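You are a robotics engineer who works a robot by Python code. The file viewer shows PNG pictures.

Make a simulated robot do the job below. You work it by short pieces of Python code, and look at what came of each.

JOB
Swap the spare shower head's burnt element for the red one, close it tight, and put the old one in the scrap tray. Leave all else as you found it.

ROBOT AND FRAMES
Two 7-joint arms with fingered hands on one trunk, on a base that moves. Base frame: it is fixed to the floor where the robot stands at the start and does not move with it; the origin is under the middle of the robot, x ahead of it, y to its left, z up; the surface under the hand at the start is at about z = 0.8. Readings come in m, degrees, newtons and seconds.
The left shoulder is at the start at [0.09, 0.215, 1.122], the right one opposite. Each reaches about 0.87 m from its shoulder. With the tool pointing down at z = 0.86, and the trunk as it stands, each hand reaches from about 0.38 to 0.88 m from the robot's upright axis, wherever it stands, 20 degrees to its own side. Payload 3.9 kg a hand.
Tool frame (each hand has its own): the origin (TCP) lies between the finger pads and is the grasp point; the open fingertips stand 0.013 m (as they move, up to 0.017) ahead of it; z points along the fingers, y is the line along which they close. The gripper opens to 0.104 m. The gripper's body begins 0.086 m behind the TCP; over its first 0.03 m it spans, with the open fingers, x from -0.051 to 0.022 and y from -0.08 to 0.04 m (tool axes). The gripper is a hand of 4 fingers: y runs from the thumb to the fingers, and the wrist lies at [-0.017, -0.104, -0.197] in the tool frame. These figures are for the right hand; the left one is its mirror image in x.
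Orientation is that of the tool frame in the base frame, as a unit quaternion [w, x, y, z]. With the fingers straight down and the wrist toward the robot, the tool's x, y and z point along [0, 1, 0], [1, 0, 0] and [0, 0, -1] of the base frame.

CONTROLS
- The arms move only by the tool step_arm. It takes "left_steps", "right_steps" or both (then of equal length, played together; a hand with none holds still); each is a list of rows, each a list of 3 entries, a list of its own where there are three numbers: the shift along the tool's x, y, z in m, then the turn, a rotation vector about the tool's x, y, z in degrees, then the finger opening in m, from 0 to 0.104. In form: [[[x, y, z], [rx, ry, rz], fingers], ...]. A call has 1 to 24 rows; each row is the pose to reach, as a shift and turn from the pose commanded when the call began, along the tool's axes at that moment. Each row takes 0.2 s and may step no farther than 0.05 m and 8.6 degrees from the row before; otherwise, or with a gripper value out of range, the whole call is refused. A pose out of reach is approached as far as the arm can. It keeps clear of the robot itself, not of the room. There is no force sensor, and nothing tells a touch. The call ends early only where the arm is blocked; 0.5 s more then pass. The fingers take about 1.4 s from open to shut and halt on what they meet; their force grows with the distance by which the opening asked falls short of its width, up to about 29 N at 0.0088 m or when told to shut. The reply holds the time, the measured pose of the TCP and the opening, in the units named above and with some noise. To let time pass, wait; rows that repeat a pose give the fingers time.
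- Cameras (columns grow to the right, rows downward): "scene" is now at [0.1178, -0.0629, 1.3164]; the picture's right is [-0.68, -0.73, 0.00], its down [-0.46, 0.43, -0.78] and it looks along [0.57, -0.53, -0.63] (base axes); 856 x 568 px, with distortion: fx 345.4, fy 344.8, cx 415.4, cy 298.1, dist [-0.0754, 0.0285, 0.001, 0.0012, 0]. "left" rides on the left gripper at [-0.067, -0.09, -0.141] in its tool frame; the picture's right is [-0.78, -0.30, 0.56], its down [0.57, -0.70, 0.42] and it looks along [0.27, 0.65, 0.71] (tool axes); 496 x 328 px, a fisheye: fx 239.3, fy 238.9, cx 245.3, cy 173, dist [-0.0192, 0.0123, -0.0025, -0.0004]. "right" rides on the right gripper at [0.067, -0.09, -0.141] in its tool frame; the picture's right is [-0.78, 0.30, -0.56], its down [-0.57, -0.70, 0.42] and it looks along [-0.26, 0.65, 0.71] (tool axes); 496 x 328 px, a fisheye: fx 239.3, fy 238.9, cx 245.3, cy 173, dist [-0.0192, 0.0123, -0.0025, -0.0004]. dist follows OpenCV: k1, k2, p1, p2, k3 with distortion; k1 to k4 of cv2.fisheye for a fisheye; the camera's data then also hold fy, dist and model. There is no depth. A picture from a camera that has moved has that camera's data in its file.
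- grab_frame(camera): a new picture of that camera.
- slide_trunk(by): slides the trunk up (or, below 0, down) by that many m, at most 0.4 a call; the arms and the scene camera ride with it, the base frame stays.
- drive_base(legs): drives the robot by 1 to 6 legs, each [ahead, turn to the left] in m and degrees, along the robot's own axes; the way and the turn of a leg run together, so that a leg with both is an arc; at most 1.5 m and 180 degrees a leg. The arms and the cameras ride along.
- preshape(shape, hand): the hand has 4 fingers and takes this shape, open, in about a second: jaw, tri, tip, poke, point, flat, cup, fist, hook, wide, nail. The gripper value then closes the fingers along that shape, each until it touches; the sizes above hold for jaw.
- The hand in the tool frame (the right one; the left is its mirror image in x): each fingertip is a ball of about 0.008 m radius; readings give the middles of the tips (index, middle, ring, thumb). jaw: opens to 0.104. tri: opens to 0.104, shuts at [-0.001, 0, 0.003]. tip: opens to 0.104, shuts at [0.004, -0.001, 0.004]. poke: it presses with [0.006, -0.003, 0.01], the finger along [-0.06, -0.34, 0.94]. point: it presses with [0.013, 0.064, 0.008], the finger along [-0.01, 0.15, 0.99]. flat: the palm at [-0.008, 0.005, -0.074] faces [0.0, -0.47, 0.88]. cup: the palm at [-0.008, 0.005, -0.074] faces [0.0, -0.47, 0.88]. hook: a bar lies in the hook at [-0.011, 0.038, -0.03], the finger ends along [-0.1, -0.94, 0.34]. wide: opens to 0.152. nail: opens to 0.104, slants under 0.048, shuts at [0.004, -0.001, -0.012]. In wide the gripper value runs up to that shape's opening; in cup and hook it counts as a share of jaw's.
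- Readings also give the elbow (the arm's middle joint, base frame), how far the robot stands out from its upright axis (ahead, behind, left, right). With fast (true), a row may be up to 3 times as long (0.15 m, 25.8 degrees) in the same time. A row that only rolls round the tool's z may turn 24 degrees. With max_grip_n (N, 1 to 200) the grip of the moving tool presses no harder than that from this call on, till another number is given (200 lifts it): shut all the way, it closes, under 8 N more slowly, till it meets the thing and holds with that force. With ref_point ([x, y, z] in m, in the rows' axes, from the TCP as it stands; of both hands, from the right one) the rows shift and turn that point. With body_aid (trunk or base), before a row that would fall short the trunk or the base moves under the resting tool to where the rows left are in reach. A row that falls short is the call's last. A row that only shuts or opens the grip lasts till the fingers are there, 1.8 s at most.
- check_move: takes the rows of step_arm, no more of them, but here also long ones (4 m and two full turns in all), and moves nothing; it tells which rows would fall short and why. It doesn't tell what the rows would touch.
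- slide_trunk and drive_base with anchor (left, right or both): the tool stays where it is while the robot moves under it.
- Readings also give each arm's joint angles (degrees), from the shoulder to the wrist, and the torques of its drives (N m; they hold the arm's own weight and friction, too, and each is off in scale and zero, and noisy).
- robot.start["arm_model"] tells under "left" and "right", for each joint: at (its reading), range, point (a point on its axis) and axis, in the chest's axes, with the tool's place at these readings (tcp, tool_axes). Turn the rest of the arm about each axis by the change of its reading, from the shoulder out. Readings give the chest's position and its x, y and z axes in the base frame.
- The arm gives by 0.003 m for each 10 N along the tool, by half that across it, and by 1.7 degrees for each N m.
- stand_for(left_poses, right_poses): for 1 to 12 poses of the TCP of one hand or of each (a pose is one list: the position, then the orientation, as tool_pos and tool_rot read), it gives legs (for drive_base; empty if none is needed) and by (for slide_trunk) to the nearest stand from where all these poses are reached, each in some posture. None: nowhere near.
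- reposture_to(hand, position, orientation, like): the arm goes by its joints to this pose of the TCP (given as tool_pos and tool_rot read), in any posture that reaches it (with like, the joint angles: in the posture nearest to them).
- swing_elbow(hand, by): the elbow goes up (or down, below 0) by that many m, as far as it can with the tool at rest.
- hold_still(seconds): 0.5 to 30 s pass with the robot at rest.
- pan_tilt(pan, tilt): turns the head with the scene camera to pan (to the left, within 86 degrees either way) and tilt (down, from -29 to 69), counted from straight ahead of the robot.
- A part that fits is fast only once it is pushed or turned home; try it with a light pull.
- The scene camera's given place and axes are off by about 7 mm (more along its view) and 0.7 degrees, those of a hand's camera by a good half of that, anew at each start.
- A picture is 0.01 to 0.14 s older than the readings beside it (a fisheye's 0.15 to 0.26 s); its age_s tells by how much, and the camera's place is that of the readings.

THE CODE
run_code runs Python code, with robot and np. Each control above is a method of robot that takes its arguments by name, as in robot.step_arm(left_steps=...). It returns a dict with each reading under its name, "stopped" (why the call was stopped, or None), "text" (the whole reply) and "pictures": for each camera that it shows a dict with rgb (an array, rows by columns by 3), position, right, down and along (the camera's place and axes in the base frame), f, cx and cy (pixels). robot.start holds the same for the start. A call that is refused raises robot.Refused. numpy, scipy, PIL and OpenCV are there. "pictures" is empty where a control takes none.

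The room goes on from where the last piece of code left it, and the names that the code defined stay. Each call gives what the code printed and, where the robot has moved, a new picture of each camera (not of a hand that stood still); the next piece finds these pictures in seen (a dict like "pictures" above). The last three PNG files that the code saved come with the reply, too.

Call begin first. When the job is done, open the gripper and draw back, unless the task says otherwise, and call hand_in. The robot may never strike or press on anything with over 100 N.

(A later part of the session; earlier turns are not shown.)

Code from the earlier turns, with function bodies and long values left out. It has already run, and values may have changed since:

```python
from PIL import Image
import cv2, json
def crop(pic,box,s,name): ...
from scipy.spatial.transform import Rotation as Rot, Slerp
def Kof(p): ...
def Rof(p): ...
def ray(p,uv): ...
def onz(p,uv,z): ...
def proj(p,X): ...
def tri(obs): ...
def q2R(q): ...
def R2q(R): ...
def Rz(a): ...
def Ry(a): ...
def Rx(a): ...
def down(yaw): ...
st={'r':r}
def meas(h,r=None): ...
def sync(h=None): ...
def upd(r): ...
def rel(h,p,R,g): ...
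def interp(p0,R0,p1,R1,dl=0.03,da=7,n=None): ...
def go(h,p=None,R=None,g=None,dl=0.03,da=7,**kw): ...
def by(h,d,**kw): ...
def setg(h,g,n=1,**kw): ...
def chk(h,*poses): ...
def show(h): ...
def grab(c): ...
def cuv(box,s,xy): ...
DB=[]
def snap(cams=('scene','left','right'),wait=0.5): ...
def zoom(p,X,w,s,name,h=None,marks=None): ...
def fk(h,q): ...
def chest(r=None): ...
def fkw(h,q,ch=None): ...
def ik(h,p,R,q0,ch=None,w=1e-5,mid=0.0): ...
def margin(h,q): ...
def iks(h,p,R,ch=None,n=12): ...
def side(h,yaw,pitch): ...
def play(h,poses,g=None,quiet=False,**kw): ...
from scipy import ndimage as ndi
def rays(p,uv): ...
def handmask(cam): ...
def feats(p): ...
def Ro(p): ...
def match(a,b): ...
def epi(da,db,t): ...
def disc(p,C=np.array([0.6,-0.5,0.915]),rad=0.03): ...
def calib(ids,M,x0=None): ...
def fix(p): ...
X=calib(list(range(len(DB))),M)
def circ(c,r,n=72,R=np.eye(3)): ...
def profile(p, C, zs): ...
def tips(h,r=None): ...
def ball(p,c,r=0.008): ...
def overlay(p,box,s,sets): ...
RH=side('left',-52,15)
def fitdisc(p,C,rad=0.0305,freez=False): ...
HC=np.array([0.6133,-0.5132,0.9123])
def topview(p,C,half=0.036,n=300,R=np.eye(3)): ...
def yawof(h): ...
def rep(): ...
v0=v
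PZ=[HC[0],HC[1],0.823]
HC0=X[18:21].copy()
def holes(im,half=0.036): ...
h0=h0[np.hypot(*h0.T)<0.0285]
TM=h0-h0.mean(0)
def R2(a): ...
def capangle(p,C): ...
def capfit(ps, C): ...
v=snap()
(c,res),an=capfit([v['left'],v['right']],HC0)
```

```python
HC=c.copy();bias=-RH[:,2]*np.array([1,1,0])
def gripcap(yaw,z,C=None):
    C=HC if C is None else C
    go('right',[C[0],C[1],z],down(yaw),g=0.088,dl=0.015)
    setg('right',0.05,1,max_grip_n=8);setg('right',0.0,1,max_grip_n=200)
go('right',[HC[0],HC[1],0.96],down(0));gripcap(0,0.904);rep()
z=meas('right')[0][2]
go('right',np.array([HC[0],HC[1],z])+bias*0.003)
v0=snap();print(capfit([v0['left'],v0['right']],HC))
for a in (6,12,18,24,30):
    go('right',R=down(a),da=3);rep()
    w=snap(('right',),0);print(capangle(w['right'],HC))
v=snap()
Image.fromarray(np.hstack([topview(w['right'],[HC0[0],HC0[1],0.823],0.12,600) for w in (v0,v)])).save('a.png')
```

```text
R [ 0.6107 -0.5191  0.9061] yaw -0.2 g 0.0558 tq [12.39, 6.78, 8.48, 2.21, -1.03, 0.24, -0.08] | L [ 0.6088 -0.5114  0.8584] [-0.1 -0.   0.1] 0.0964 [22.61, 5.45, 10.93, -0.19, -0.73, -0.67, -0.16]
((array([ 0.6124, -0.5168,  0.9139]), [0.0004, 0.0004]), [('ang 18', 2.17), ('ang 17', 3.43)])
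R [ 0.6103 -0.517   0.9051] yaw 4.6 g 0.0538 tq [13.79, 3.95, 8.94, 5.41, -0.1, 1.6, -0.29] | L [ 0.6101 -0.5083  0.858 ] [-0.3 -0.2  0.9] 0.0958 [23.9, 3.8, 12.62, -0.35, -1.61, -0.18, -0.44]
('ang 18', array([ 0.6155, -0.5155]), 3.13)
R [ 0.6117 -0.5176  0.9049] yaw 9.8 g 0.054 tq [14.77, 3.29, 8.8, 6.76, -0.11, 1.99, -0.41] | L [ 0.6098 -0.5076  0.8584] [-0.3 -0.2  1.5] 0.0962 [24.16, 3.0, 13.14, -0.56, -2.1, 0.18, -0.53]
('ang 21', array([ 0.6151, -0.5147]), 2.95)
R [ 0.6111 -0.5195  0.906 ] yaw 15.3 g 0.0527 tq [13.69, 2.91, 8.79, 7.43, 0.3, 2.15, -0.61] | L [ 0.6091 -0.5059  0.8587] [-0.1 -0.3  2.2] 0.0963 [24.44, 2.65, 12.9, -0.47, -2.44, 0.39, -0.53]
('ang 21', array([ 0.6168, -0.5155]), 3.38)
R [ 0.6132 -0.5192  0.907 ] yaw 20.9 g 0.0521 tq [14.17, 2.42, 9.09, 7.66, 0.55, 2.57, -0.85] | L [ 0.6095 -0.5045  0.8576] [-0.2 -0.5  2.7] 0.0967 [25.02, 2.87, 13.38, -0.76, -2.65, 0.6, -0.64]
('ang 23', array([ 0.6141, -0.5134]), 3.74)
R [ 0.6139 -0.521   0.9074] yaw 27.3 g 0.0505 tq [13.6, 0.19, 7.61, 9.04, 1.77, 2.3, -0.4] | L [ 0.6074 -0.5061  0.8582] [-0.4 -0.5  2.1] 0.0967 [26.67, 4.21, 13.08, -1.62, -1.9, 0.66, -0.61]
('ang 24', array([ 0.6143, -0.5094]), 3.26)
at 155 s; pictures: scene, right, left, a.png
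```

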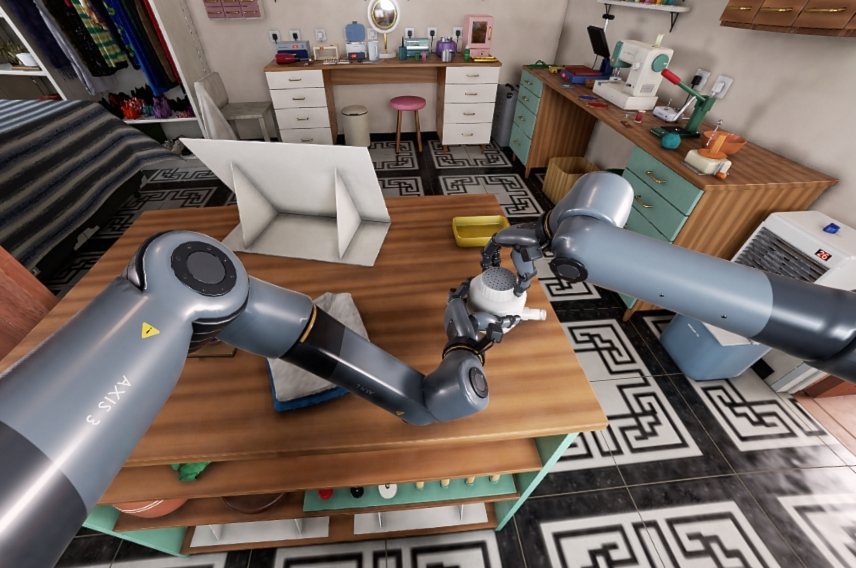

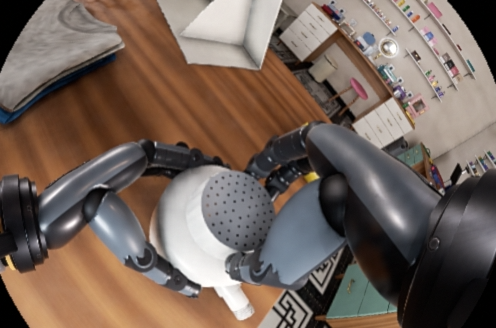

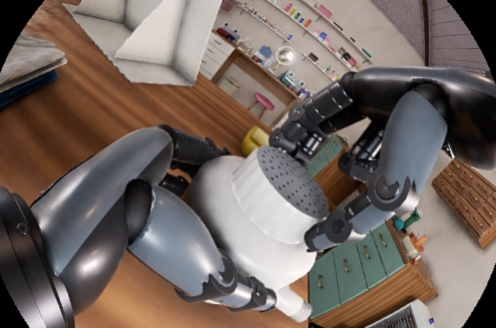

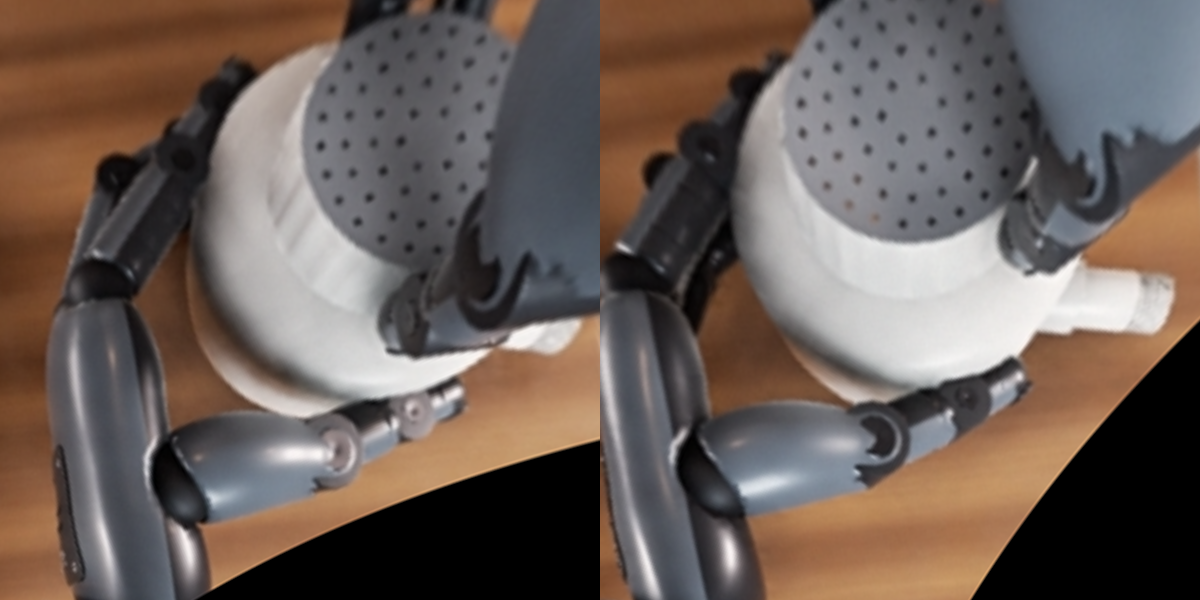

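```python
go('right',R=down(22),da=3);rep()
setg('right',0.095,1);rep()
go('right',[HC[0],HC[1],0.96],dl=0.02)
go('right',[0.62,-0.59,1.0],down(30))
v=snap();rep()
(c,res),an=capfit([v['left'],v['right']],HC);print(c,res,an)
Image.fromarray(np.hstack([topview(DB[14],[HC0[0],HC0[1],0.823],0.12,600),topview(v['right'],[HC0[0],HC0[1],0.823],0.12,600)])).save('a.png')
zoom(fix(v['left']),c-[0,0,0.02],80,6,'b.png',marks=circ(c,X[21]))
```

```text
R [ 0.613  -0.5192  0.9084] yaw 21.4 g 0.0502 tq [12.75, 0.98, 7.15, 7.68, 1.45, 2.48, 0.37] | L [ 0.6077 -0.5042  0.8587] [-0.4 -0.2  0.6] 0.0944 [26.16, 2.67, 13.89, -0.86, -2.09, 0.44, -0.39]
R [ 0.611  -0.513   0.9065] yaw 22.2 g 0.092 tq [13.23, 7.74, 9.63, 0.99, -1.15, 0.6, -0.04] | L [ 0.6108 -0.5103  0.859 ] [0.1 0.1 0.2] 0.0956 [23.36, 4.48, 12.05, -0.37, -1.65, -0.79, -0.01]
R [ 0.6181 -0.5926  1.0023] yaw 30.0 g 0.0923 tq [12.65, 8.17, 9.29, -0.84, -0.98, 0.7, 0.01] | L [ 0.6109 -0.5106  0.8588] [0.1 0.1 0.2] 0.0956 [24.24, 4.84, 12.34, -0.02, -1.59, -0.89, 0.07]
[ 0.6177 -0.5178  0.9131] [0.0003, 0.0003] [('ang 20', 4.22), ('ang 19', 4.8)]
b.png pic 68 box (197, 120) s 6
at 161 s; pictures: scene, right, left, a.png, b.png
```

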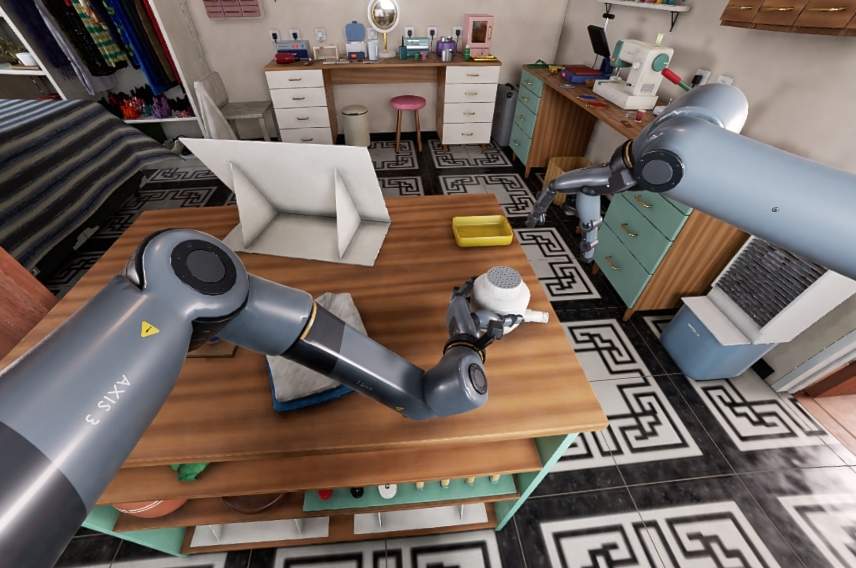

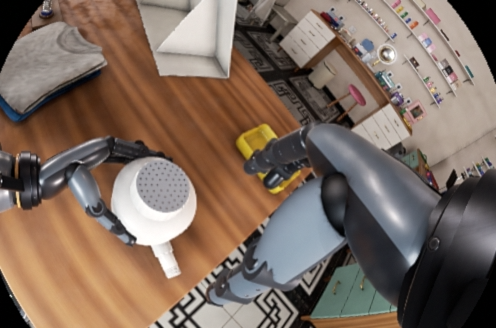

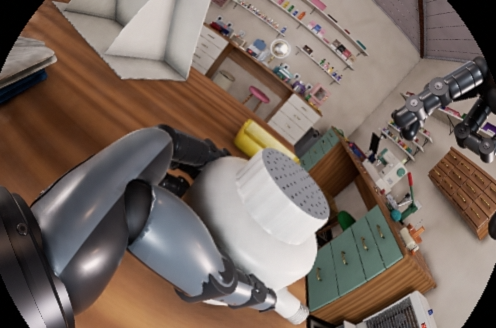

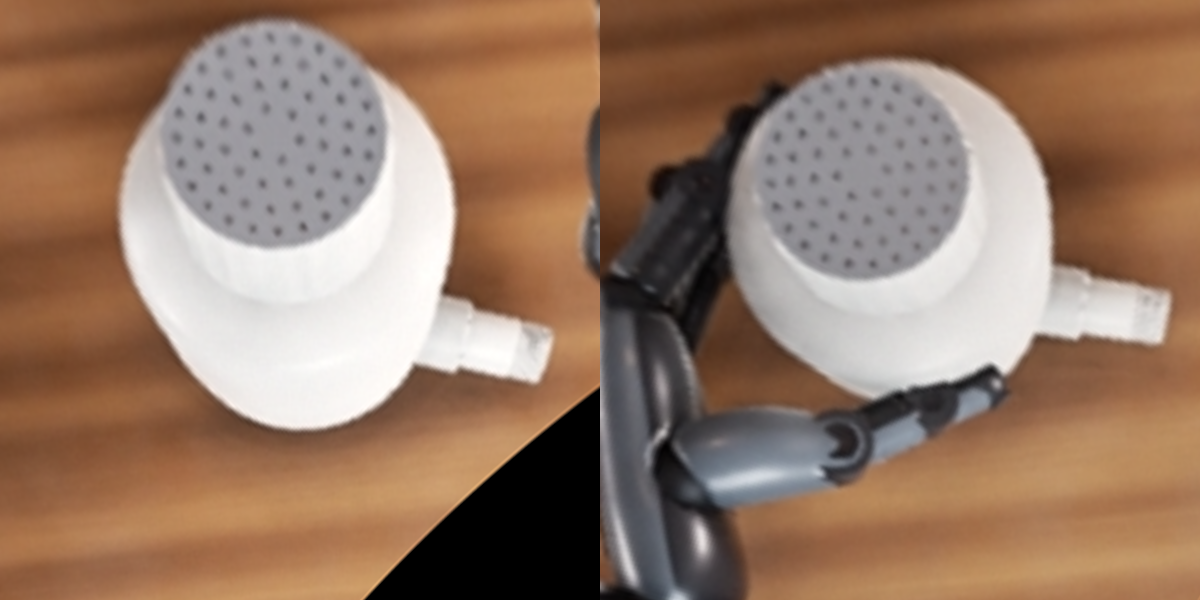

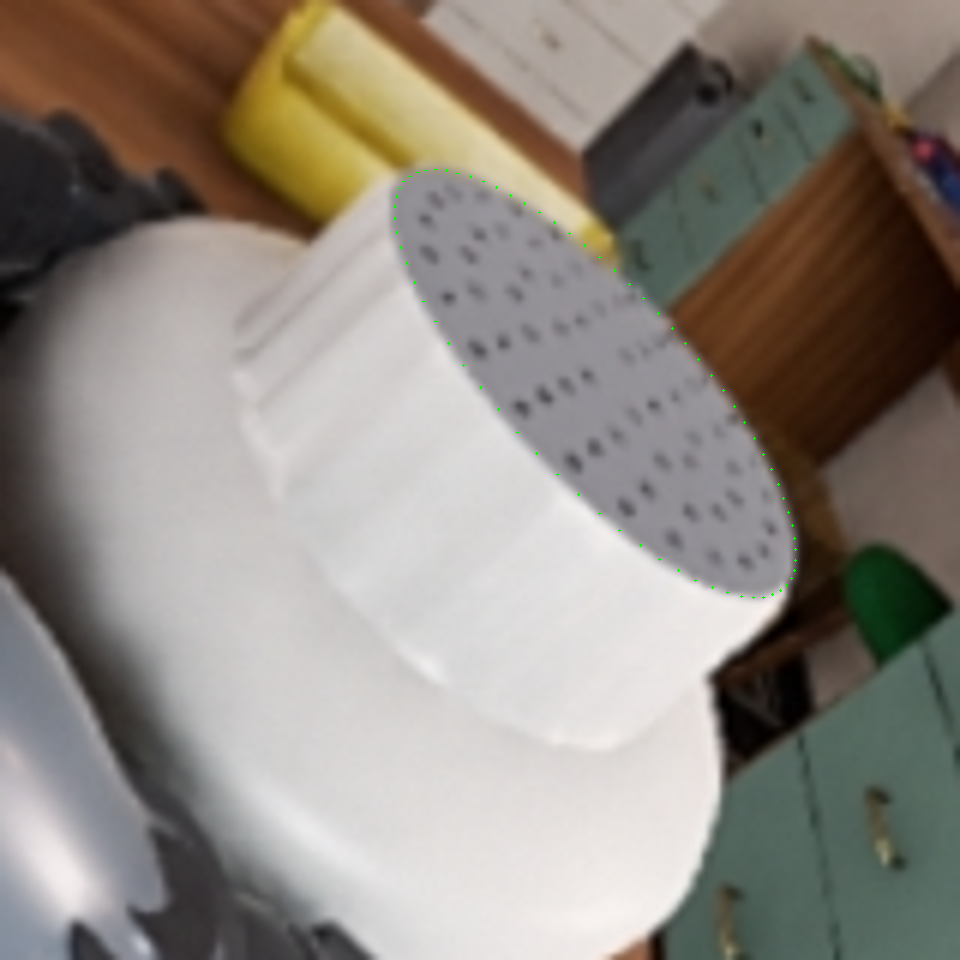

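```python
HC=c.copy()
go('right',[HC[0],HC[1],0.96],down(30))
go('right',[HC[0],HC[1],0.906],g=0.088,dl=0.015);rep()
w=snap(('left','right'));print('open',capfit([w['left'],w['right']],HC))
setg('right',0.0,1,max_grip_n=8);setg('right',0.0,3);rep()
w=snap(('left','right'));print('gripped',capfit([w['left'],w['right']],HC),st['r']['right_fingertips'])
for a in (25,20,30,36,42):
    go('right',R=down(a),da=3);rep()
    w=snap(('left','right'));print(a,capfit([w['left'],w['right']],HC))
```

```text
R [ 0.6187 -0.5172  0.9066] yaw 30.0 g 0.0889 tq [13.18, 7.75, 9.36, 1.16, -1.09, 0.7, 0.0] | L [ 0.6111 -0.5104  0.8588] [ 0.1  0.  -0. ] 0.0956 [24.2, 4.65, 12.48, -0.16, -1.6, -0.78, 0.04]
open ((array([ 0.6191, -0.5185,  0.9127]), [0.0006, 0.0006]), [('ang 21', 4.31), ('ang 21', 3.15)])
R [ 0.6182 -0.5166  0.9054] yaw 30.0 g 0.0605 tq [12.98, 7.73, 8.92, 1.07, -0.98, 0.48, -0.05] | L [ 0.6109 -0.5106  0.8588] [ 0.2 -0.1 -0.1] 0.0956 [23.96, 5.9, 11.84, -0.05, -1.43, -0.87, 0.08]
gripped ((array([ 0.6191, -0.5189,  0.9127]), [0.0005, 0.0005]), [('ang 21', 4.06), ('ang 21', 3.06)]) [[0.0102, 0.0374, 0.0044], [-0.0114, 0.038, 0.0046], [-0.0302, -0.0049, -0.063], [0.0001, -0.039, 0.0033]]
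R [ 0.6172 -0.5169  0.9074] yaw 25.6 g 0.0605 tq [12.78, 8.42, 9.5, -0.18, -1.29, 0.37, 0.03] | L [ 0.6108 -0.5115  0.8578] [ 0.1  0.1 -0.3] 0.0956 [23.55, 5.79, 11.03, 0.05, -1.04, -0.83, 0.15]
25 ((array([ 0.618 , -0.52  ,  0.9145]), [0.0012, 0.0012]), [('ang 20', 3.57), ('ang 20', 3.0)])
R [ 0.6179 -0.5189  0.9074] yaw 20.6 g 0.0603 tq [13.38, 7.75, 8.51, 0.23, -1.32, 0.08, 0.18] | L [ 0.6107 -0.5114  0.8576] [ 0.1 -0.  -0.4] 0.0956 [22.55, 5.28, 11.67, 0.24, -1.16, -0.87, 0.12]
20 ((array([ 0.617 , -0.519 ,  0.9149]), [0.001, 0.001]), [('ang 20', 3.58), ('ang 19', 3.29)])
R [ 0.6181 -0.5186  0.9069] yaw 29.6 g 0.0588 tq [12.18, 7.26, 8.43, 2.54, -0.49, 0.57, -0.26] | L [ 0.6103 -0.5109  0.8571] [ 0.3 -0.1  0.4] 0.0956 [24.42, 5.18, 12.49, -0.51, -1.36, -0.87, -0.01]
30 ((array([ 0.6173, -0.5188,  0.9136]), [0.0006, 0.0006]), [('ang 21', 4.15), ('ang 21', 3.1)])
R [ 0.6175 -0.5174  0.906 ] yaw 34.8 g 0.0594 tq [11.46, 8.35, 7.95, 1.04, -0.95, 0.19, -0.5] | L [ 0.6114 -0.5105  0.8573] [ 0.2 -0.1  0.9] 0.0956 [23.98, 5.7, 11.91, -0.63, -1.49, -0.98, 0.08]
36 ((array([ 0.6195, -0.5203,  0.9129]), [0.0007, 0.0007]), [('ang 22', 3.96), ('ang 21', 2.91)])
R [ 0.6171 -0.5188  0.9075] yaw 41.3 g 0.0591 tq [12.17, 7.18, 8.45, 1.86, -0.26, 0.46, -0.31] | L [ 0.61   -0.5109  0.8583] [ 0.1 -0.1  0.7] 0.0956 [24.37, 5.78, 11.93, -0.93, -1.47, -0.77, -0.05]
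42 ((array([ 0.6169, -0.5189,  0.914 ]), [0.0003, 0.0003]), [('ang 22', 4.56), ('ang 22', 3.42)])
at 173 s; pictures: scene, right
```

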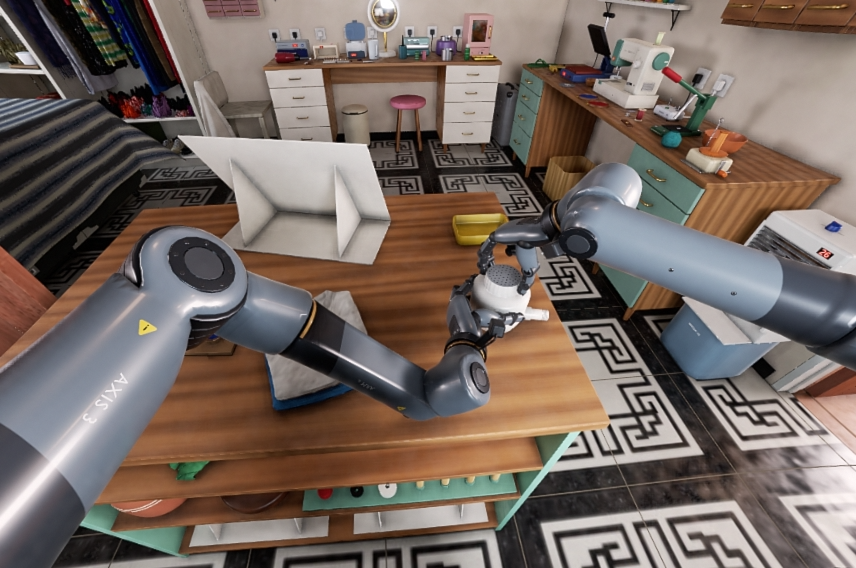

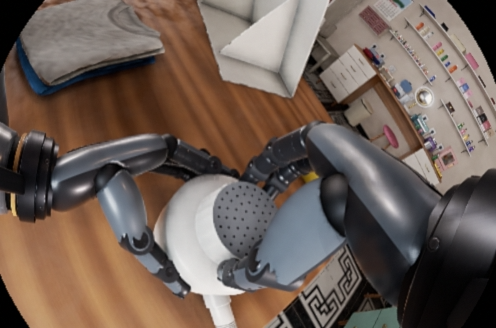

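```python
ids=[p['i'] for p in DB if p['cam']=='right' and p['i']>=40]
T=[]
for i in ids:
    p=DB[i];a,c_,s=capangle(p,[0.616,-0.517,0.9135])
    im=topview(p,[0.612,-0.53,0.823],0.10,300)
    cv2.putText(im,'%d %s'%(i,a),(5,20),0,0.6,(0,255,0),2);T.append(im)
    print(i,a,c_,s,p['r']['time_s'],p['r']['right_grip_width'])
while len(T)%5: T.append(T[0]*0)
Image.fromarray(np.vstack([np.hstack(T[i:i+5]) for i in range(0,len(T),5)])).save('a.png')
```

```text
41 ang -4 [ 0.6119 -0.5144] 4.32 121.8 0.0914
44 ang -1 [ 0.6129 -0.5161] 3.12 125.8 0.0543
47 ang 13 [ 0.6178 -0.5209] 3.23 130.6 0.0517
50 ang 9 [ 0.6186 -0.5205] 4.8 137.2 0.0895
52 ang 9 [ 0.6176 -0.5203] 4.8 139.3 0.0895
55 ang 11 [ 0.6121 -0.515 ] 4.8 144.1 0.0895
58 ang 17 [ 0.6125 -0.5173] 3.51 150.0 0.0538
59 ang 18 [ 0.6159 -0.5158] 3.13 150.7 0.0538
60 ang 21 [ 0.6155 -0.5148] 2.95 151.4 0.054
61 ang 21 [ 0.6174 -0.5154] 3.32 152.3 0.0527
62 ang 23 [ 0.6144 -0.5135] 3.74 153.2 0.0521
63 ang 23 [ 0.6146 -0.5095] 3.16 154.1 0.0505
66 ang 23 [ 0.6121 -0.5095] 3.06 154.6 0.0505
69 ang 19 [ 0.6174 -0.5182] 4.8 160.6 0.0923
71 ang 21 [ 0.6184 -0.5188] 3.15 163.5 0.0871
73 ang 21 [ 0.618  -0.5194] 3.06 166.2 0.0603
75 ang 19 [ 0.6178 -0.5213] 2.99 167.6 0.0608
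77 ang 19 [ 0.6178 -0.5203] 3.29 168.9 0.0603
79 ang 21 [ 0.6174 -0.5192] 3.15 170.6 0.0602
81 ang 22 [ 0.6188 -0.5207] 2.92 172.0 0.0594
83 ang 23 [ 0.6176 -0.5184] 3.42 173.2 0.0591
at 173 s; pictures: a.png
```

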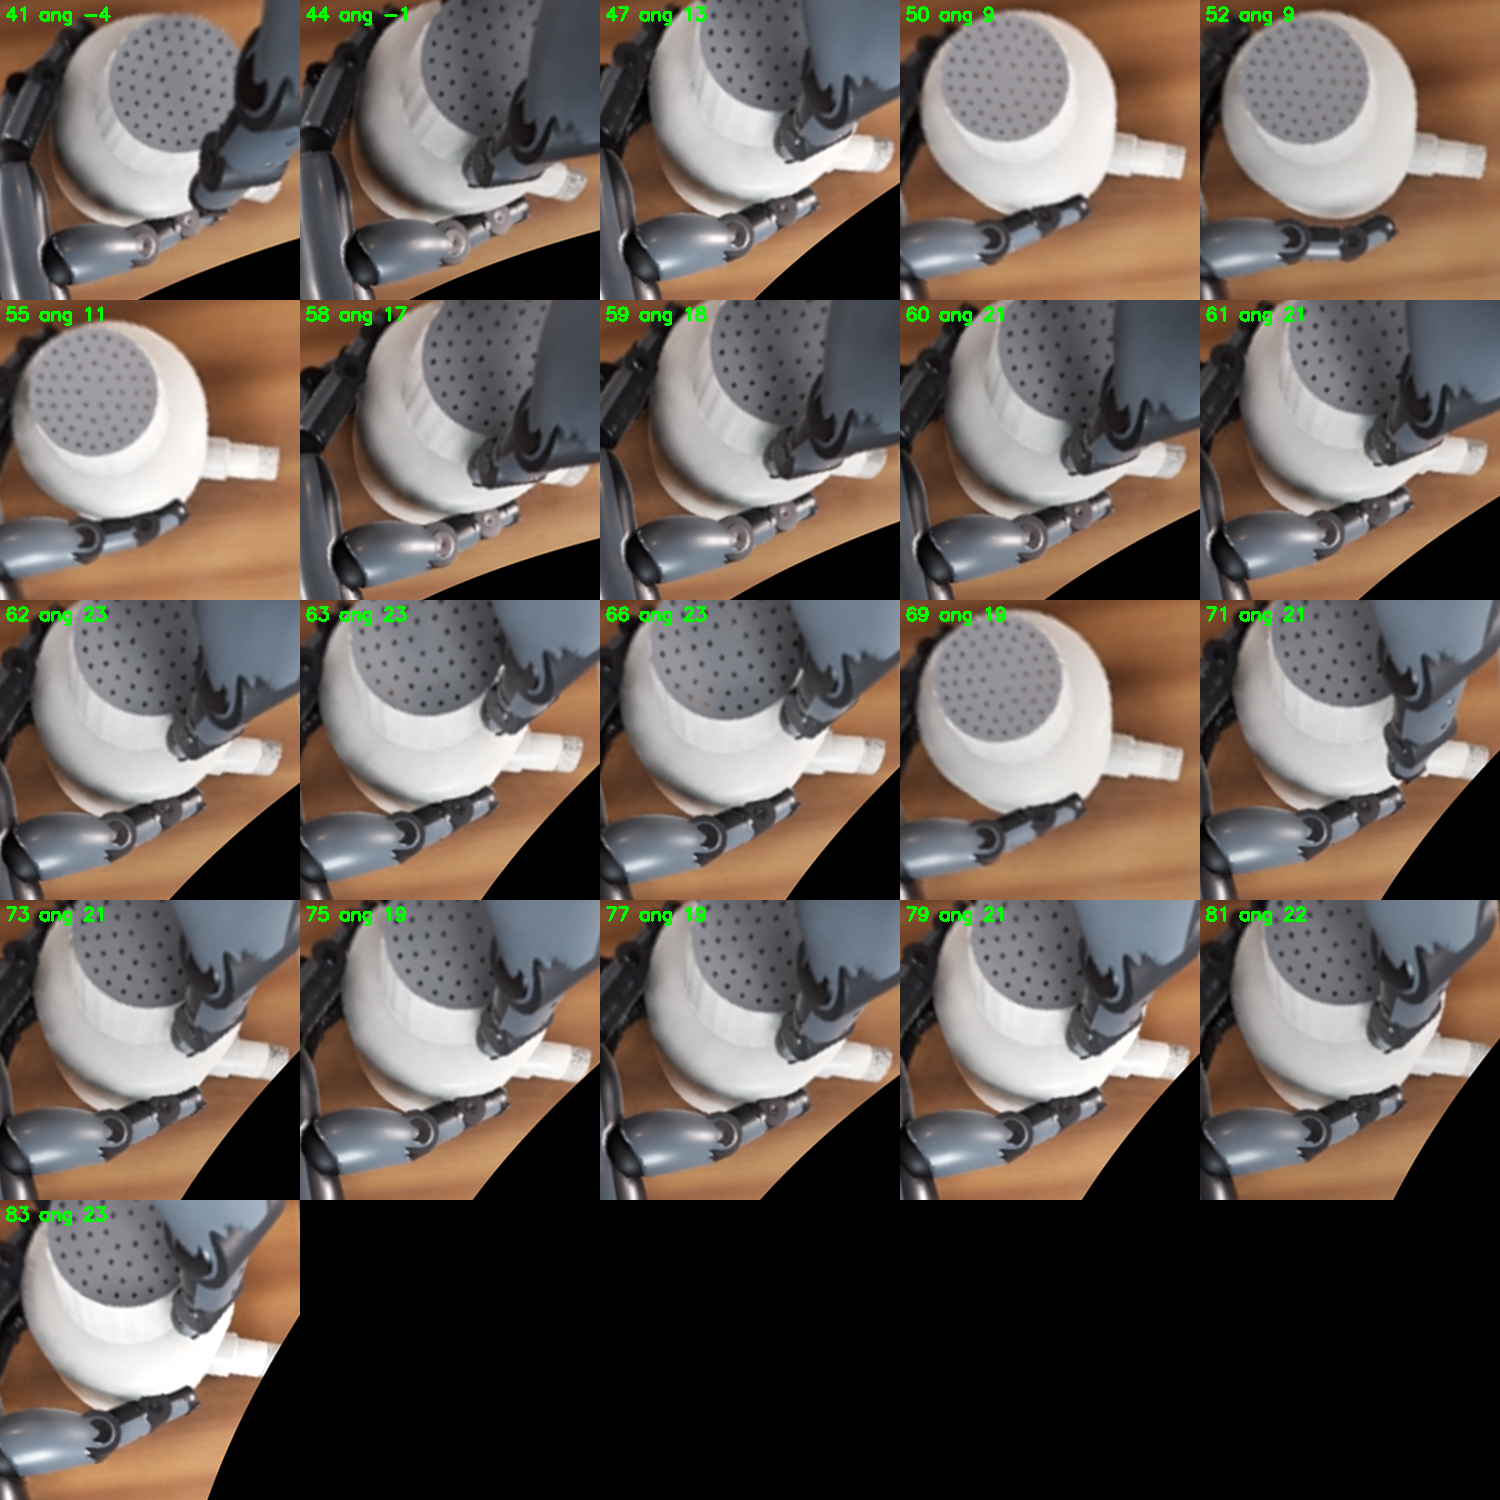

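```python
def repr_(r):
    p,R=meas('right',r);pl,Rl=meas('left',r)
    print('R',p,'yaw %.1f'%np.degrees(np.arctan2(R[1,1],R[0,1])),'g',r['right_grip_width'],'tq',r['right_joint torques'],'| L',pl,np.round(Rot.from_matrix(Rl@RH.T).as_rotvec(degrees=True),1),r['right_fingertips'])
for i in (44,58,60,63): repr_(DB[i]['r'])
setg('right',0.088,1)
HC=np.array([0.618,-0.519,0.9135])
go('right',[HC[0],HC[1],0.907],down(20));rep()
setg('right',0.05,1,max_grip_n=8);setg('right',0.04,3,max_grip_n=20);rep()
v0=snap(('left','right'));print(capfit([v0['left'],v0['right']],HC),st['r']['right_fingertips'])
for dz in (0.003,0.006):
    go('right',[HC[0],HC[1],0.907+dz]);v=snap(('left','right'));rep();print(capfit([v['left'],v['right']],HC))
Image.fromarray(np.hstack([overlay(w['left'],(200,120,360,280),4,[]) for w in (v0,v)])).save('a.png')
```

```text
R [ 0.614  -0.5138  0.9074] yaw -0.0 g 0.0543 tq [12.31, 6.82, 8.0, 1.91, -0.9, -0.01, -0.11] | L [ 0.61   -0.5135  0.8568] [ 0.1 -0.2  0.1] [[0.0097, 0.036, 0.0039], [-0.0117, 0.0375, 0.0044], [-0.0302, -0.0046, -0.0643], [-0.0005, -0.0374, 0.0029]]
R [ 0.6103 -0.5173  0.905 ] yaw -0.4 g 0.0538 tq [14.22, 5.04, 8.95, 3.86, -0.75, 0.87, -0.01] | L [ 0.6095 -0.5098  0.8576] [-0.3 -0.1  0.3] [[0.0105, 0.0396, 0.0038], [-0.0112, 0.04, 0.0045], [-0.0301, -0.005, -0.0642], [0.0007, -0.0348, 0.003]]
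R [ 0.6117 -0.5176  0.9049] yaw 9.8 g 0.054 tq [14.77, 3.29, 8.8, 6.76, -0.11, 1.99, -0.41] | L [ 0.6098 -0.5076  0.8584] [-0.3 -0.2  1.5] [[0.0111, 0.0407, 0.0031], [-0.0112, 0.0389, 0.0039], [-0.0301, -0.005, -0.0642], [0.0033, -0.0354, 0.0033]]
R [ 0.6139 -0.521   0.9074] yaw 27.3 g 0.0505 tq [13.6, 0.19, 7.61, 9.04, 1.77, 2.3, -0.4] | L [ 0.6074 -0.5061  0.8582] [-0.4 -0.5  2.1] [[0.0113, 0.0422, 0.0046], [-0.0107, 0.0358, 0.0025], [-0.0301, -0.005, -0.0642], [-0.0062, -0.0314, 0.0012]]
R [ 0.6183 -0.5184  0.9053] yaw 20.0 g 0.0881 tq [13.89, 6.81, 9.06, 1.18, -1.2, 0.49, -0.02] | L [ 0.611  -0.5108  0.858 ] [0.1 0.  0.1] 0.0956 [23.56, 4.39, 11.95, 0.13, -1.5, -0.73, -0.04]
R [ 0.6182 -0.5187  0.9054] yaw 20.1 g 0.0579 tq [13.97, 6.75, 9.04, 0.58, -1.15, 0.52, -0.07] | L [ 0.6109 -0.511   0.8581] [0.1 0.  0.1] 0.0956 [23.82, 4.9, 11.86, -0.05, -1.5, -0.76, 0.05]
((array([ 0.6187, -0.5187,  0.913 ]), [0.0008, 0.0008]), [('ang 21', 3.46), ('ang 21', 3.46)]) [[0.0101, 0.0377, 0.0039], [-0.0107, 0.037, 0.0039], [-0.0303, -0.0049, -0.0639], [0.0, -0.038, 0.0033]]
R [ 0.6176 -0.518   0.9083] yaw 20.1 g 0.0579 tq [14.7, 7.8, 10.8, 1.68, -1.26, 0.75, 0.0] | L [ 0.6108 -0.5111  0.8581] [ 0.2 -0.1  0.1] 0.0956 [23.33, 5.65, 11.43, -0.24, -0.98, -0.66, 0.07]
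((array([ 0.6183, -0.519 ,  0.9133]), [0.001, 0.001]), [('ang 20', 3.44), ('ang 21', 3.41)])
R [ 0.6171 -0.5193  0.9098] yaw 20.1 g 0.0575 tq [16.38, 7.99, 11.86, 1.92, -1.5, 0.87, 0.03] | L [ 0.6098 -0.5122  0.8593] [ 0.1 -0.3  0. ] 0.0956 [20.94, 5.29, 9.61, -0.1, -0.08, -0.39, -0.07]
((array([ 0.6182, -0.519 ,  0.916 ]), [0.0006, 0.0006]), [('ang 19', 2.76), ('ang 20', 3.43)])
at 180 s; pictures: scene, right, a.png
```

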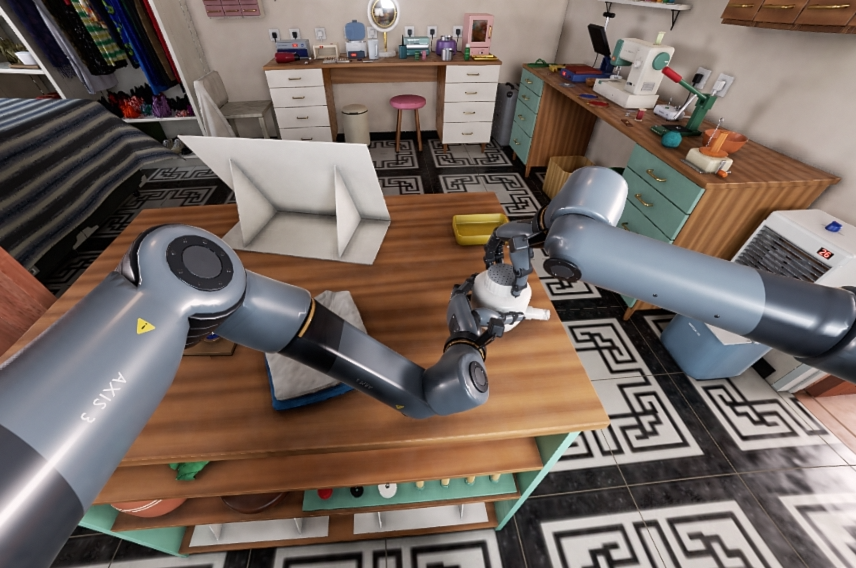

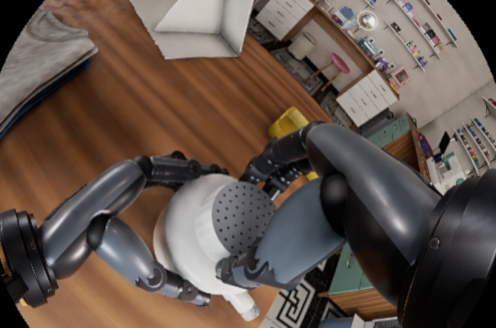

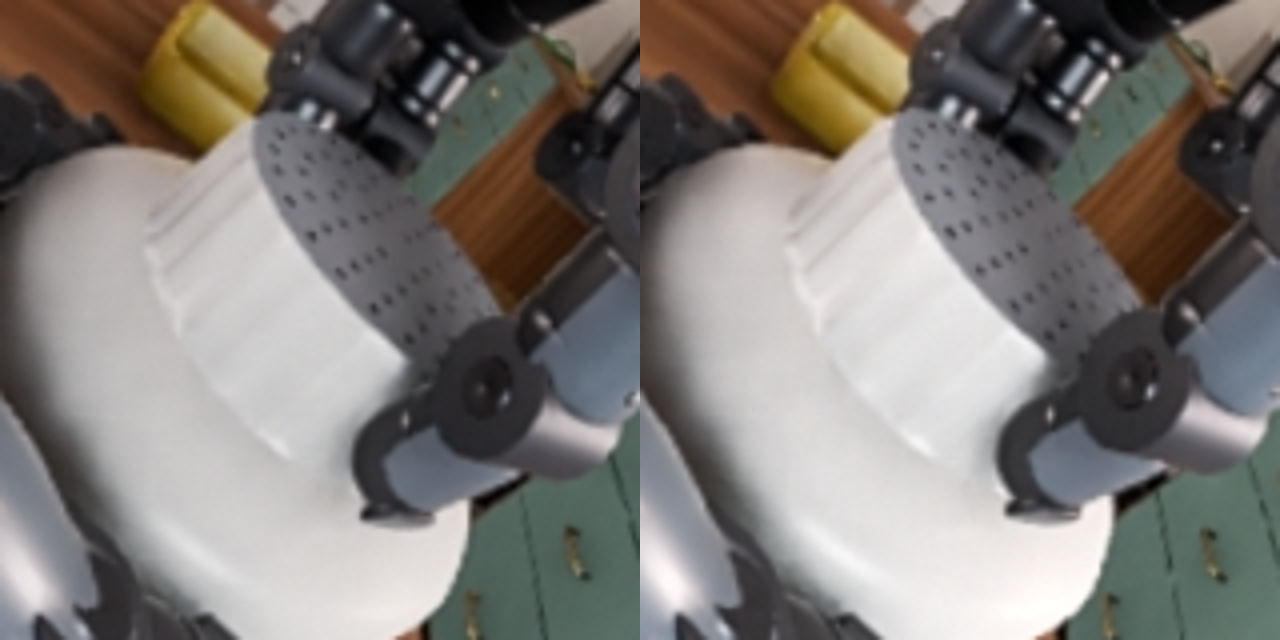

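```python
go('right',[HC[0],HC[1],0.9075]);setg('right',0.04,2,max_grip_n=200);rep()
n0=len(DB)
for a in (20,24,28,32,36,40):
    go('right',R=down(a),da=2);rep()
    w=snap(('right',),0);print('   ',capangle(w['right'],HC),st['r']['right_fingertips'])
T=[]
for p in DB[n0:]:
    T.append(topview(p,[0.612,-0.54,0.823],0.10,400))
Image.fromarray(np.vstack([np.hstack(T[:3]),np.hstack(T[3:6])])).save('a.png')
```

```text
R [ 0.6165 -0.5188  0.9078] yaw 20.0 g 0.0534 tq [14.56, 6.61, 9.26, 1.58, -1.09, 0.7, 0.02] | L [ 0.6105 -0.5118  0.8572] [ 0.1 -0.1  0.2] 0.0956 [23.97, 4.1, 12.19, 0.02, -1.55, -0.66, -0.05]
R [ 0.6165 -0.5188  0.9078] yaw 20.0 g 0.0534 tq [14.14, 6.36, 9.45, 1.45, -1.07, 0.76, -0.03] | L [ 0.6104 -0.5118  0.8572] [ 0.1 -0.1  0.2] 0.0956 [23.87, 4.33, 12.38, 0.37, -1.69, -0.67, 0.02]
    ('ang 21', array([ 0.6181, -0.5191]), 3.38) [[0.0101, 0.0377, 0.0039], [-0.0107, 0.037, 0.0039], [-0.0303, -0.0049, -0.0639], [-0.0019, -0.0369, 0.0033]]
R [ 0.6182 -0.5189  0.9065] yaw 23.3 g 0.0536 tq [13.38, 7.07, 9.26, 1.71, -1.05, 0.97, -0.34] | L [ 0.6106 -0.5119  0.8572] [ 0.1 -0.1  0.6] 0.0956 [24.03, 4.19, 13.07, 0.07, -1.97, -0.66, -0.04]
    ('ang 24', array([ 0.6192, -0.5197]), 3.33) [[0.0101, 0.0377, 0.0039], [-0.0107, 0.037, 0.0039], [-0.0303, -0.0049, -0.0639], [0.0018, -0.037, 0.0034]]
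R [ 0.619  -0.5203  0.9071] yaw 26.8 g 0.0529 tq [14.31, 5.92, 9.48, 2.63, -0.94, 1.13, -0.38] | L [ 0.6104 -0.5116  0.8572] [ 0.1 -0.1  1. ] 0.0955 [24.29, 4.71, 12.96, -0.19, -2.08, -0.56, -0.06]
    ('ang 23', array([ 0.6189, -0.5172]), 3.22) [[0.0101, 0.0377, 0.0039], [-0.0109, 0.0355, 0.0039], [-0.0303, -0.0049, -0.0639], [0.0035, -0.0367, 0.0032]]
R [ 0.6188 -0.5207  0.9076] yaw 30.3 g 0.0518 tq [14.42, 5.29, 9.53, 4.21, 0.15, 1.53, -0.14] | L [ 0.6099 -0.5101  0.8565] [ 0.1 -0.4  1.5] 0.0958 [24.97, 4.73, 12.87, -0.62, -2.06, -0.09, -0.28]
    ('ang 25', array([ 0.6211, -0.5195]), 3.17) [[0.0101, 0.0377, 0.0039], [-0.0114, 0.037, 0.004], [-0.0303, -0.0049, -0.0639], [0.0007, -0.0368, 0.003]]
R [ 0.6192 -0.5222  0.9115] yaw 35.1 g 0.0508 tq [13.38, 2.14, 7.93, 5.66, 1.25, 1.64, 0.22] | L [ 0.6087 -0.5075  0.8592] [-0.2 -0.1  0.6] 0.0912 [24.84, 2.68, 13.3, 0.06, -2.39, 0.49, -0.38]
    ('ang -21', array([ 0.6223, -0.5239]), 2.17) [[0.0099, 0.0366, 0.0043], [-0.0103, 0.0364, 0.0023], [-0.0303, -0.0049, -0.0639], [-0.0046, -0.0367, 0.0035]]
R [ 0.6207 -0.5226  0.9113] yaw 39.3 g 0.0511 tq [12.97, 0.64, 7.14, 6.4, 1.69, 1.82, 0.28] | L [ 0.6083 -0.507   0.8594] [-0.1 -0.2  0.6] 0.0911 [24.66, 2.04, 14.15, 0.22, -2.44, 0.5, -0.43]
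    ('ang -20', array([ 0.6227, -0.5227]), 1.84) [[0.0099, 0.0366, 0.0043], [-0.0107, 0.0363, 0.0028], [-0.0303, -0.0049, -0.0639], [0.0005, -0.0372, 0.0029]]
at 186 s; pictures: scene, right, left, a.png
```

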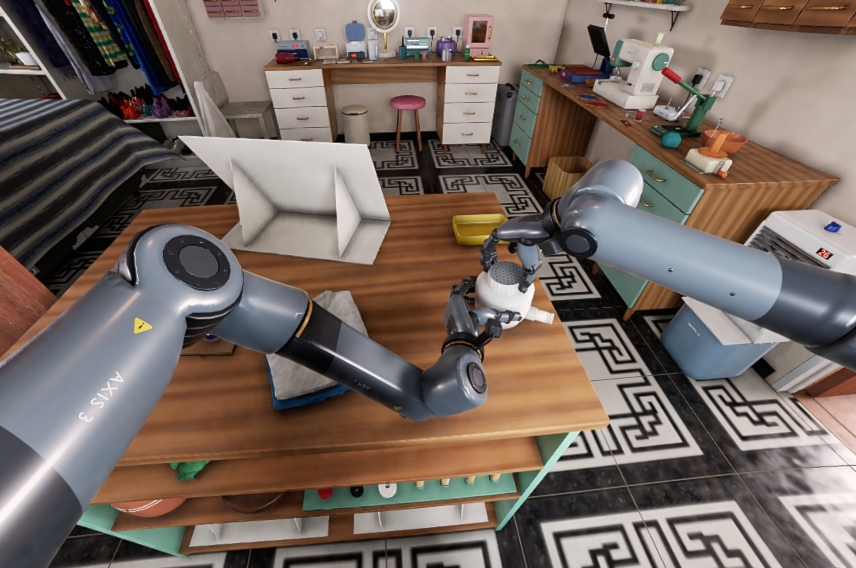

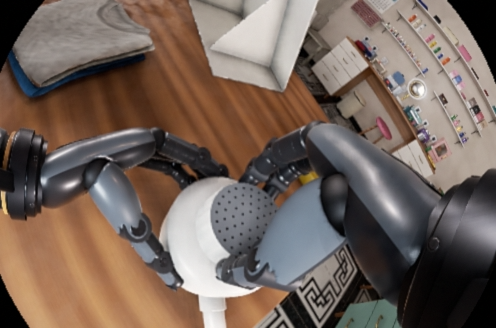

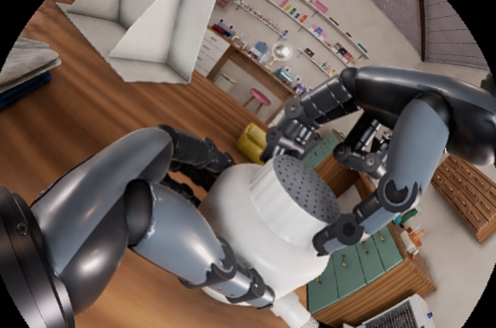

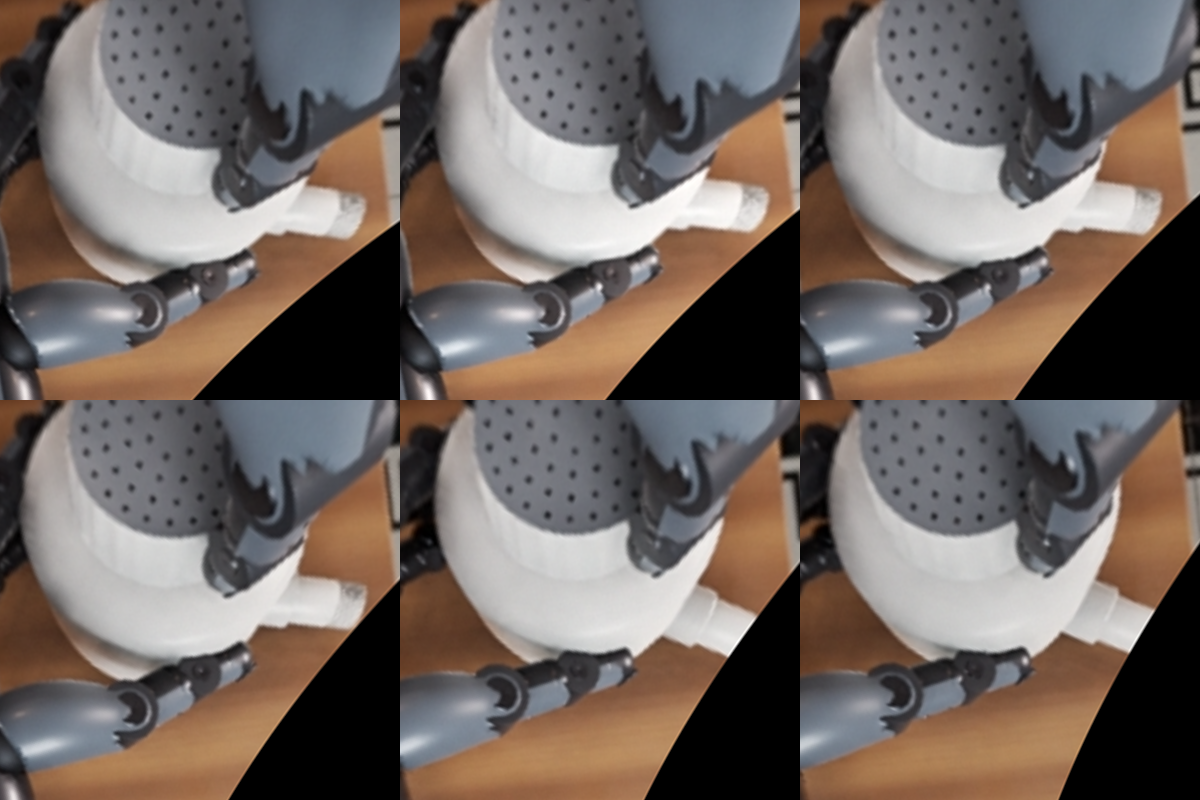

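```python
setg('left',0.0,3,max_grip_n=8);rep()
setg('left',0.13,1);rep()
setg('right',0.04,2,max_grip_n=8);rep()
v=snap();print(capfit([v['left'],v['right']],HC))
zoom(fix(v['scene']),HC-[0,0,0.05],70,6,'a.png')
```

```text
R [ 0.6205 -0.5228  0.9108] yaw 39.4 g 0.0513 tq [12.54, 1.54, 7.07, 5.71, 1.32, 1.64, 0.28] | L [ 0.609  -0.507   0.8589] [ 0.2 -0.2  0.5] 0.0884 [25.89, 1.65, 14.05, 0.26, -2.45, 0.38, -0.2]
R [ 0.6198 -0.518   0.9077] yaw 39.9 g 0.0509 tq [13.47, 7.71, 9.3, 0.92, -1.01, 0.85, 0.03] | L [ 0.61   -0.5103  0.8585] [ 0.2  0.  -0.1] 0.134 [22.54, 4.68, 11.32, 0.51, -1.16, -0.61, -0.01]
R [ 0.6198 -0.5179  0.9078] yaw 39.9 g 0.0578 tq [12.86, 8.02, 9.51, 0.88, -0.99, 0.63, -0.06] | L [ 0.6101 -0.5104  0.8584] [ 0.2  0.  -0.1] 0.1294 [22.66, 4.74, 11.36, 0.37, -1.15, -0.58, -0.01]
((array([ 0.6192, -0.5178,  0.9126]), [0.0012, 0.0012]), [('ang -20', 4.31), ('ang -20', 3.41)])
a.png pic 96 box (430, 224) s 6
at 190 s; pictures: scene, right, left, a.png
```

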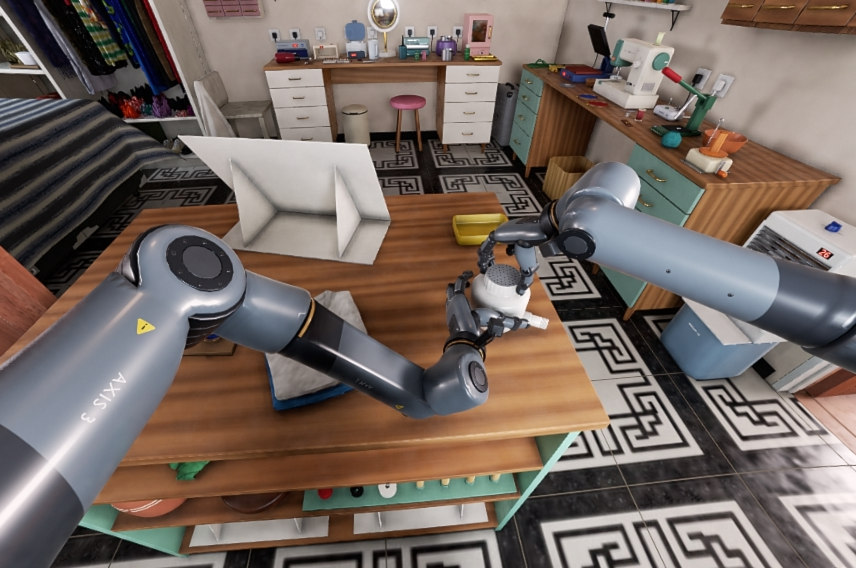

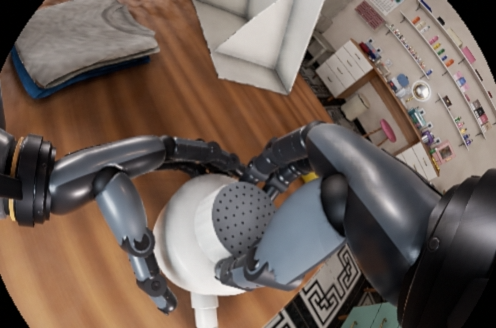

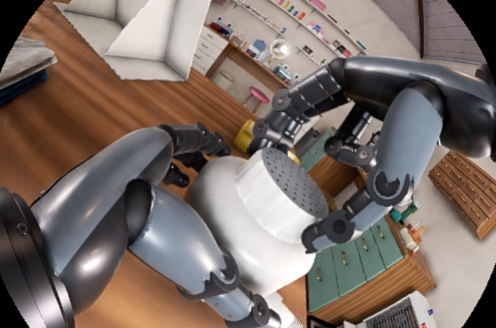

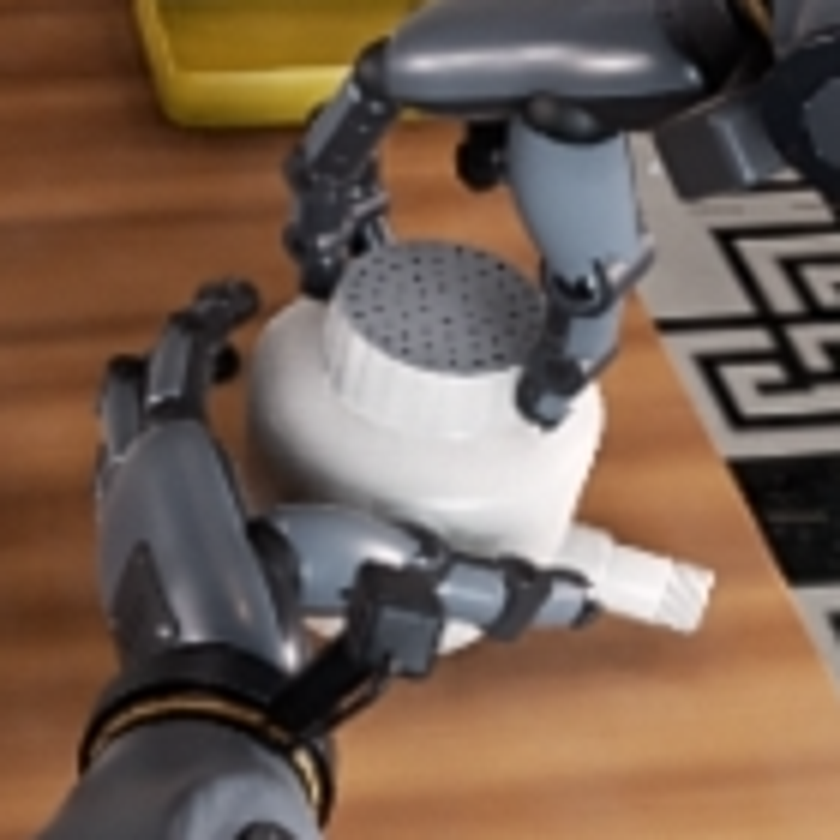

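```python
HC=np.array([0.6192,-0.5178,0.913])
go('left',np.array([HC[0],HC[1],0.857])+RH[:,2]*0.003,RH,dl=0.005)
setg('left',0.09,1,max_grip_n=8);setg('left',0.09,2,max_grip_n=14);rep();print(st['r']['left_fingertips'])
setg('right',0.04,2,max_grip_n=16)
go('right',[HC[0],HC[1],0.9075],down(40))
n0=len(DB)
for a in (40,48,60,75,90):
    go('right',R=down(a),da=4);rep()
    w=snap(('right',),0);print('   ',capangle(w['right'],HC))
T=[topview(p,[0.612,-0.54,0.823],0.10,300) for p in DB[n0:]]
Image.fromarray(np.hstack(T)).save('a.png')
```

```text
R [ 0.6189 -0.5189  0.9065] yaw 39.8 g 0.0578 tq [13.88, 6.38, 9.9, 2.24, -0.65, 1.51, 0.11] | L [ 0.6212 -0.5178  0.8566] [-0.1 -0.1  0.4] 0.1107 [22.81, 1.68, 12.22, 1.75, -2.52, 0.27, -0.21]
[[-0.0129, 0.0641, 0.0005], [0.0111, 0.057, 0.0039], [0.0334, 0.0536, -0.0002], [0.0001, -0.0649, -0.0023]]
R [ 0.6191 -0.5191  0.9065] yaw 39.8 g 0.0565 tq [14.0, 5.64, 9.7, 2.48, -0.56, 1.91, 0.17] | L [ 0.621  -0.5178  0.8567] [ 0.  -0.   0.3] 0.1098 [23.26, 1.71, 12.98, 1.76, -2.79, 0.08, -0.26]
    ('ang -21', array([ 0.617 , -0.5198]), 3.25)
R [ 0.6209 -0.5211  0.908 ] yaw 47.1 g 0.0568 tq [15.54, 4.67, 10.09, 3.85, 0.2, 2.01, 0.0] | L [ 0.6227 -0.5165  0.8579] [-0.1  0.   0.7] 0.1094 [23.5, 0.68, 13.5, 1.44, -2.79, 0.38, -0.36]
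    ('ang -16', array([ 0.6197, -0.5221]), 3.35)
R [ 0.6205 -0.5211  0.9081] yaw 58.8 g 0.0568 tq [16.26, 2.8, 9.57, 4.59, 1.07, 1.64, 0.01] | L [ 0.6197 -0.5169  0.8568] [-0.1 -0.1  0.9] 0.1093 [25.16, 1.11, 14.28, 0.44, -3.11, 0.45, -0.36]
    ('ang -2', array([ 0.6193, -0.523 ]), 3.51)
R [ 0.6183 -0.5215  0.9085] yaw 74.1 g 0.0553 tq [16.62, 2.53, 9.01, 4.43, 1.31, 1.33, 0.02] | L [ 0.6197 -0.5171  0.8571] [-0.3  0.   0.8] 0.1065 [24.75, 1.07, 14.17, 0.24, -2.88, 0.39, -0.55]
    ('ang 3', array([ 0.6256, -0.5244]), 3.03)
R [ 0.6168 -0.5203  0.9068] yaw 89.2 g 0.054 tq [17.36, 2.68, 8.76, 3.39, 0.79, 1.96, -0.27] | L [ 0.6219 -0.5159  0.857 ] [-0.2  0.   0.9] 0.1089 [24.87, -0.04, 14.29, 1.99, -3.85, 0.56, -0.43]
    ('ang 9', array([ 0.6271, -0.5227]), 2.42)
at 200 s; pictures: scene, right, left, a.png
```

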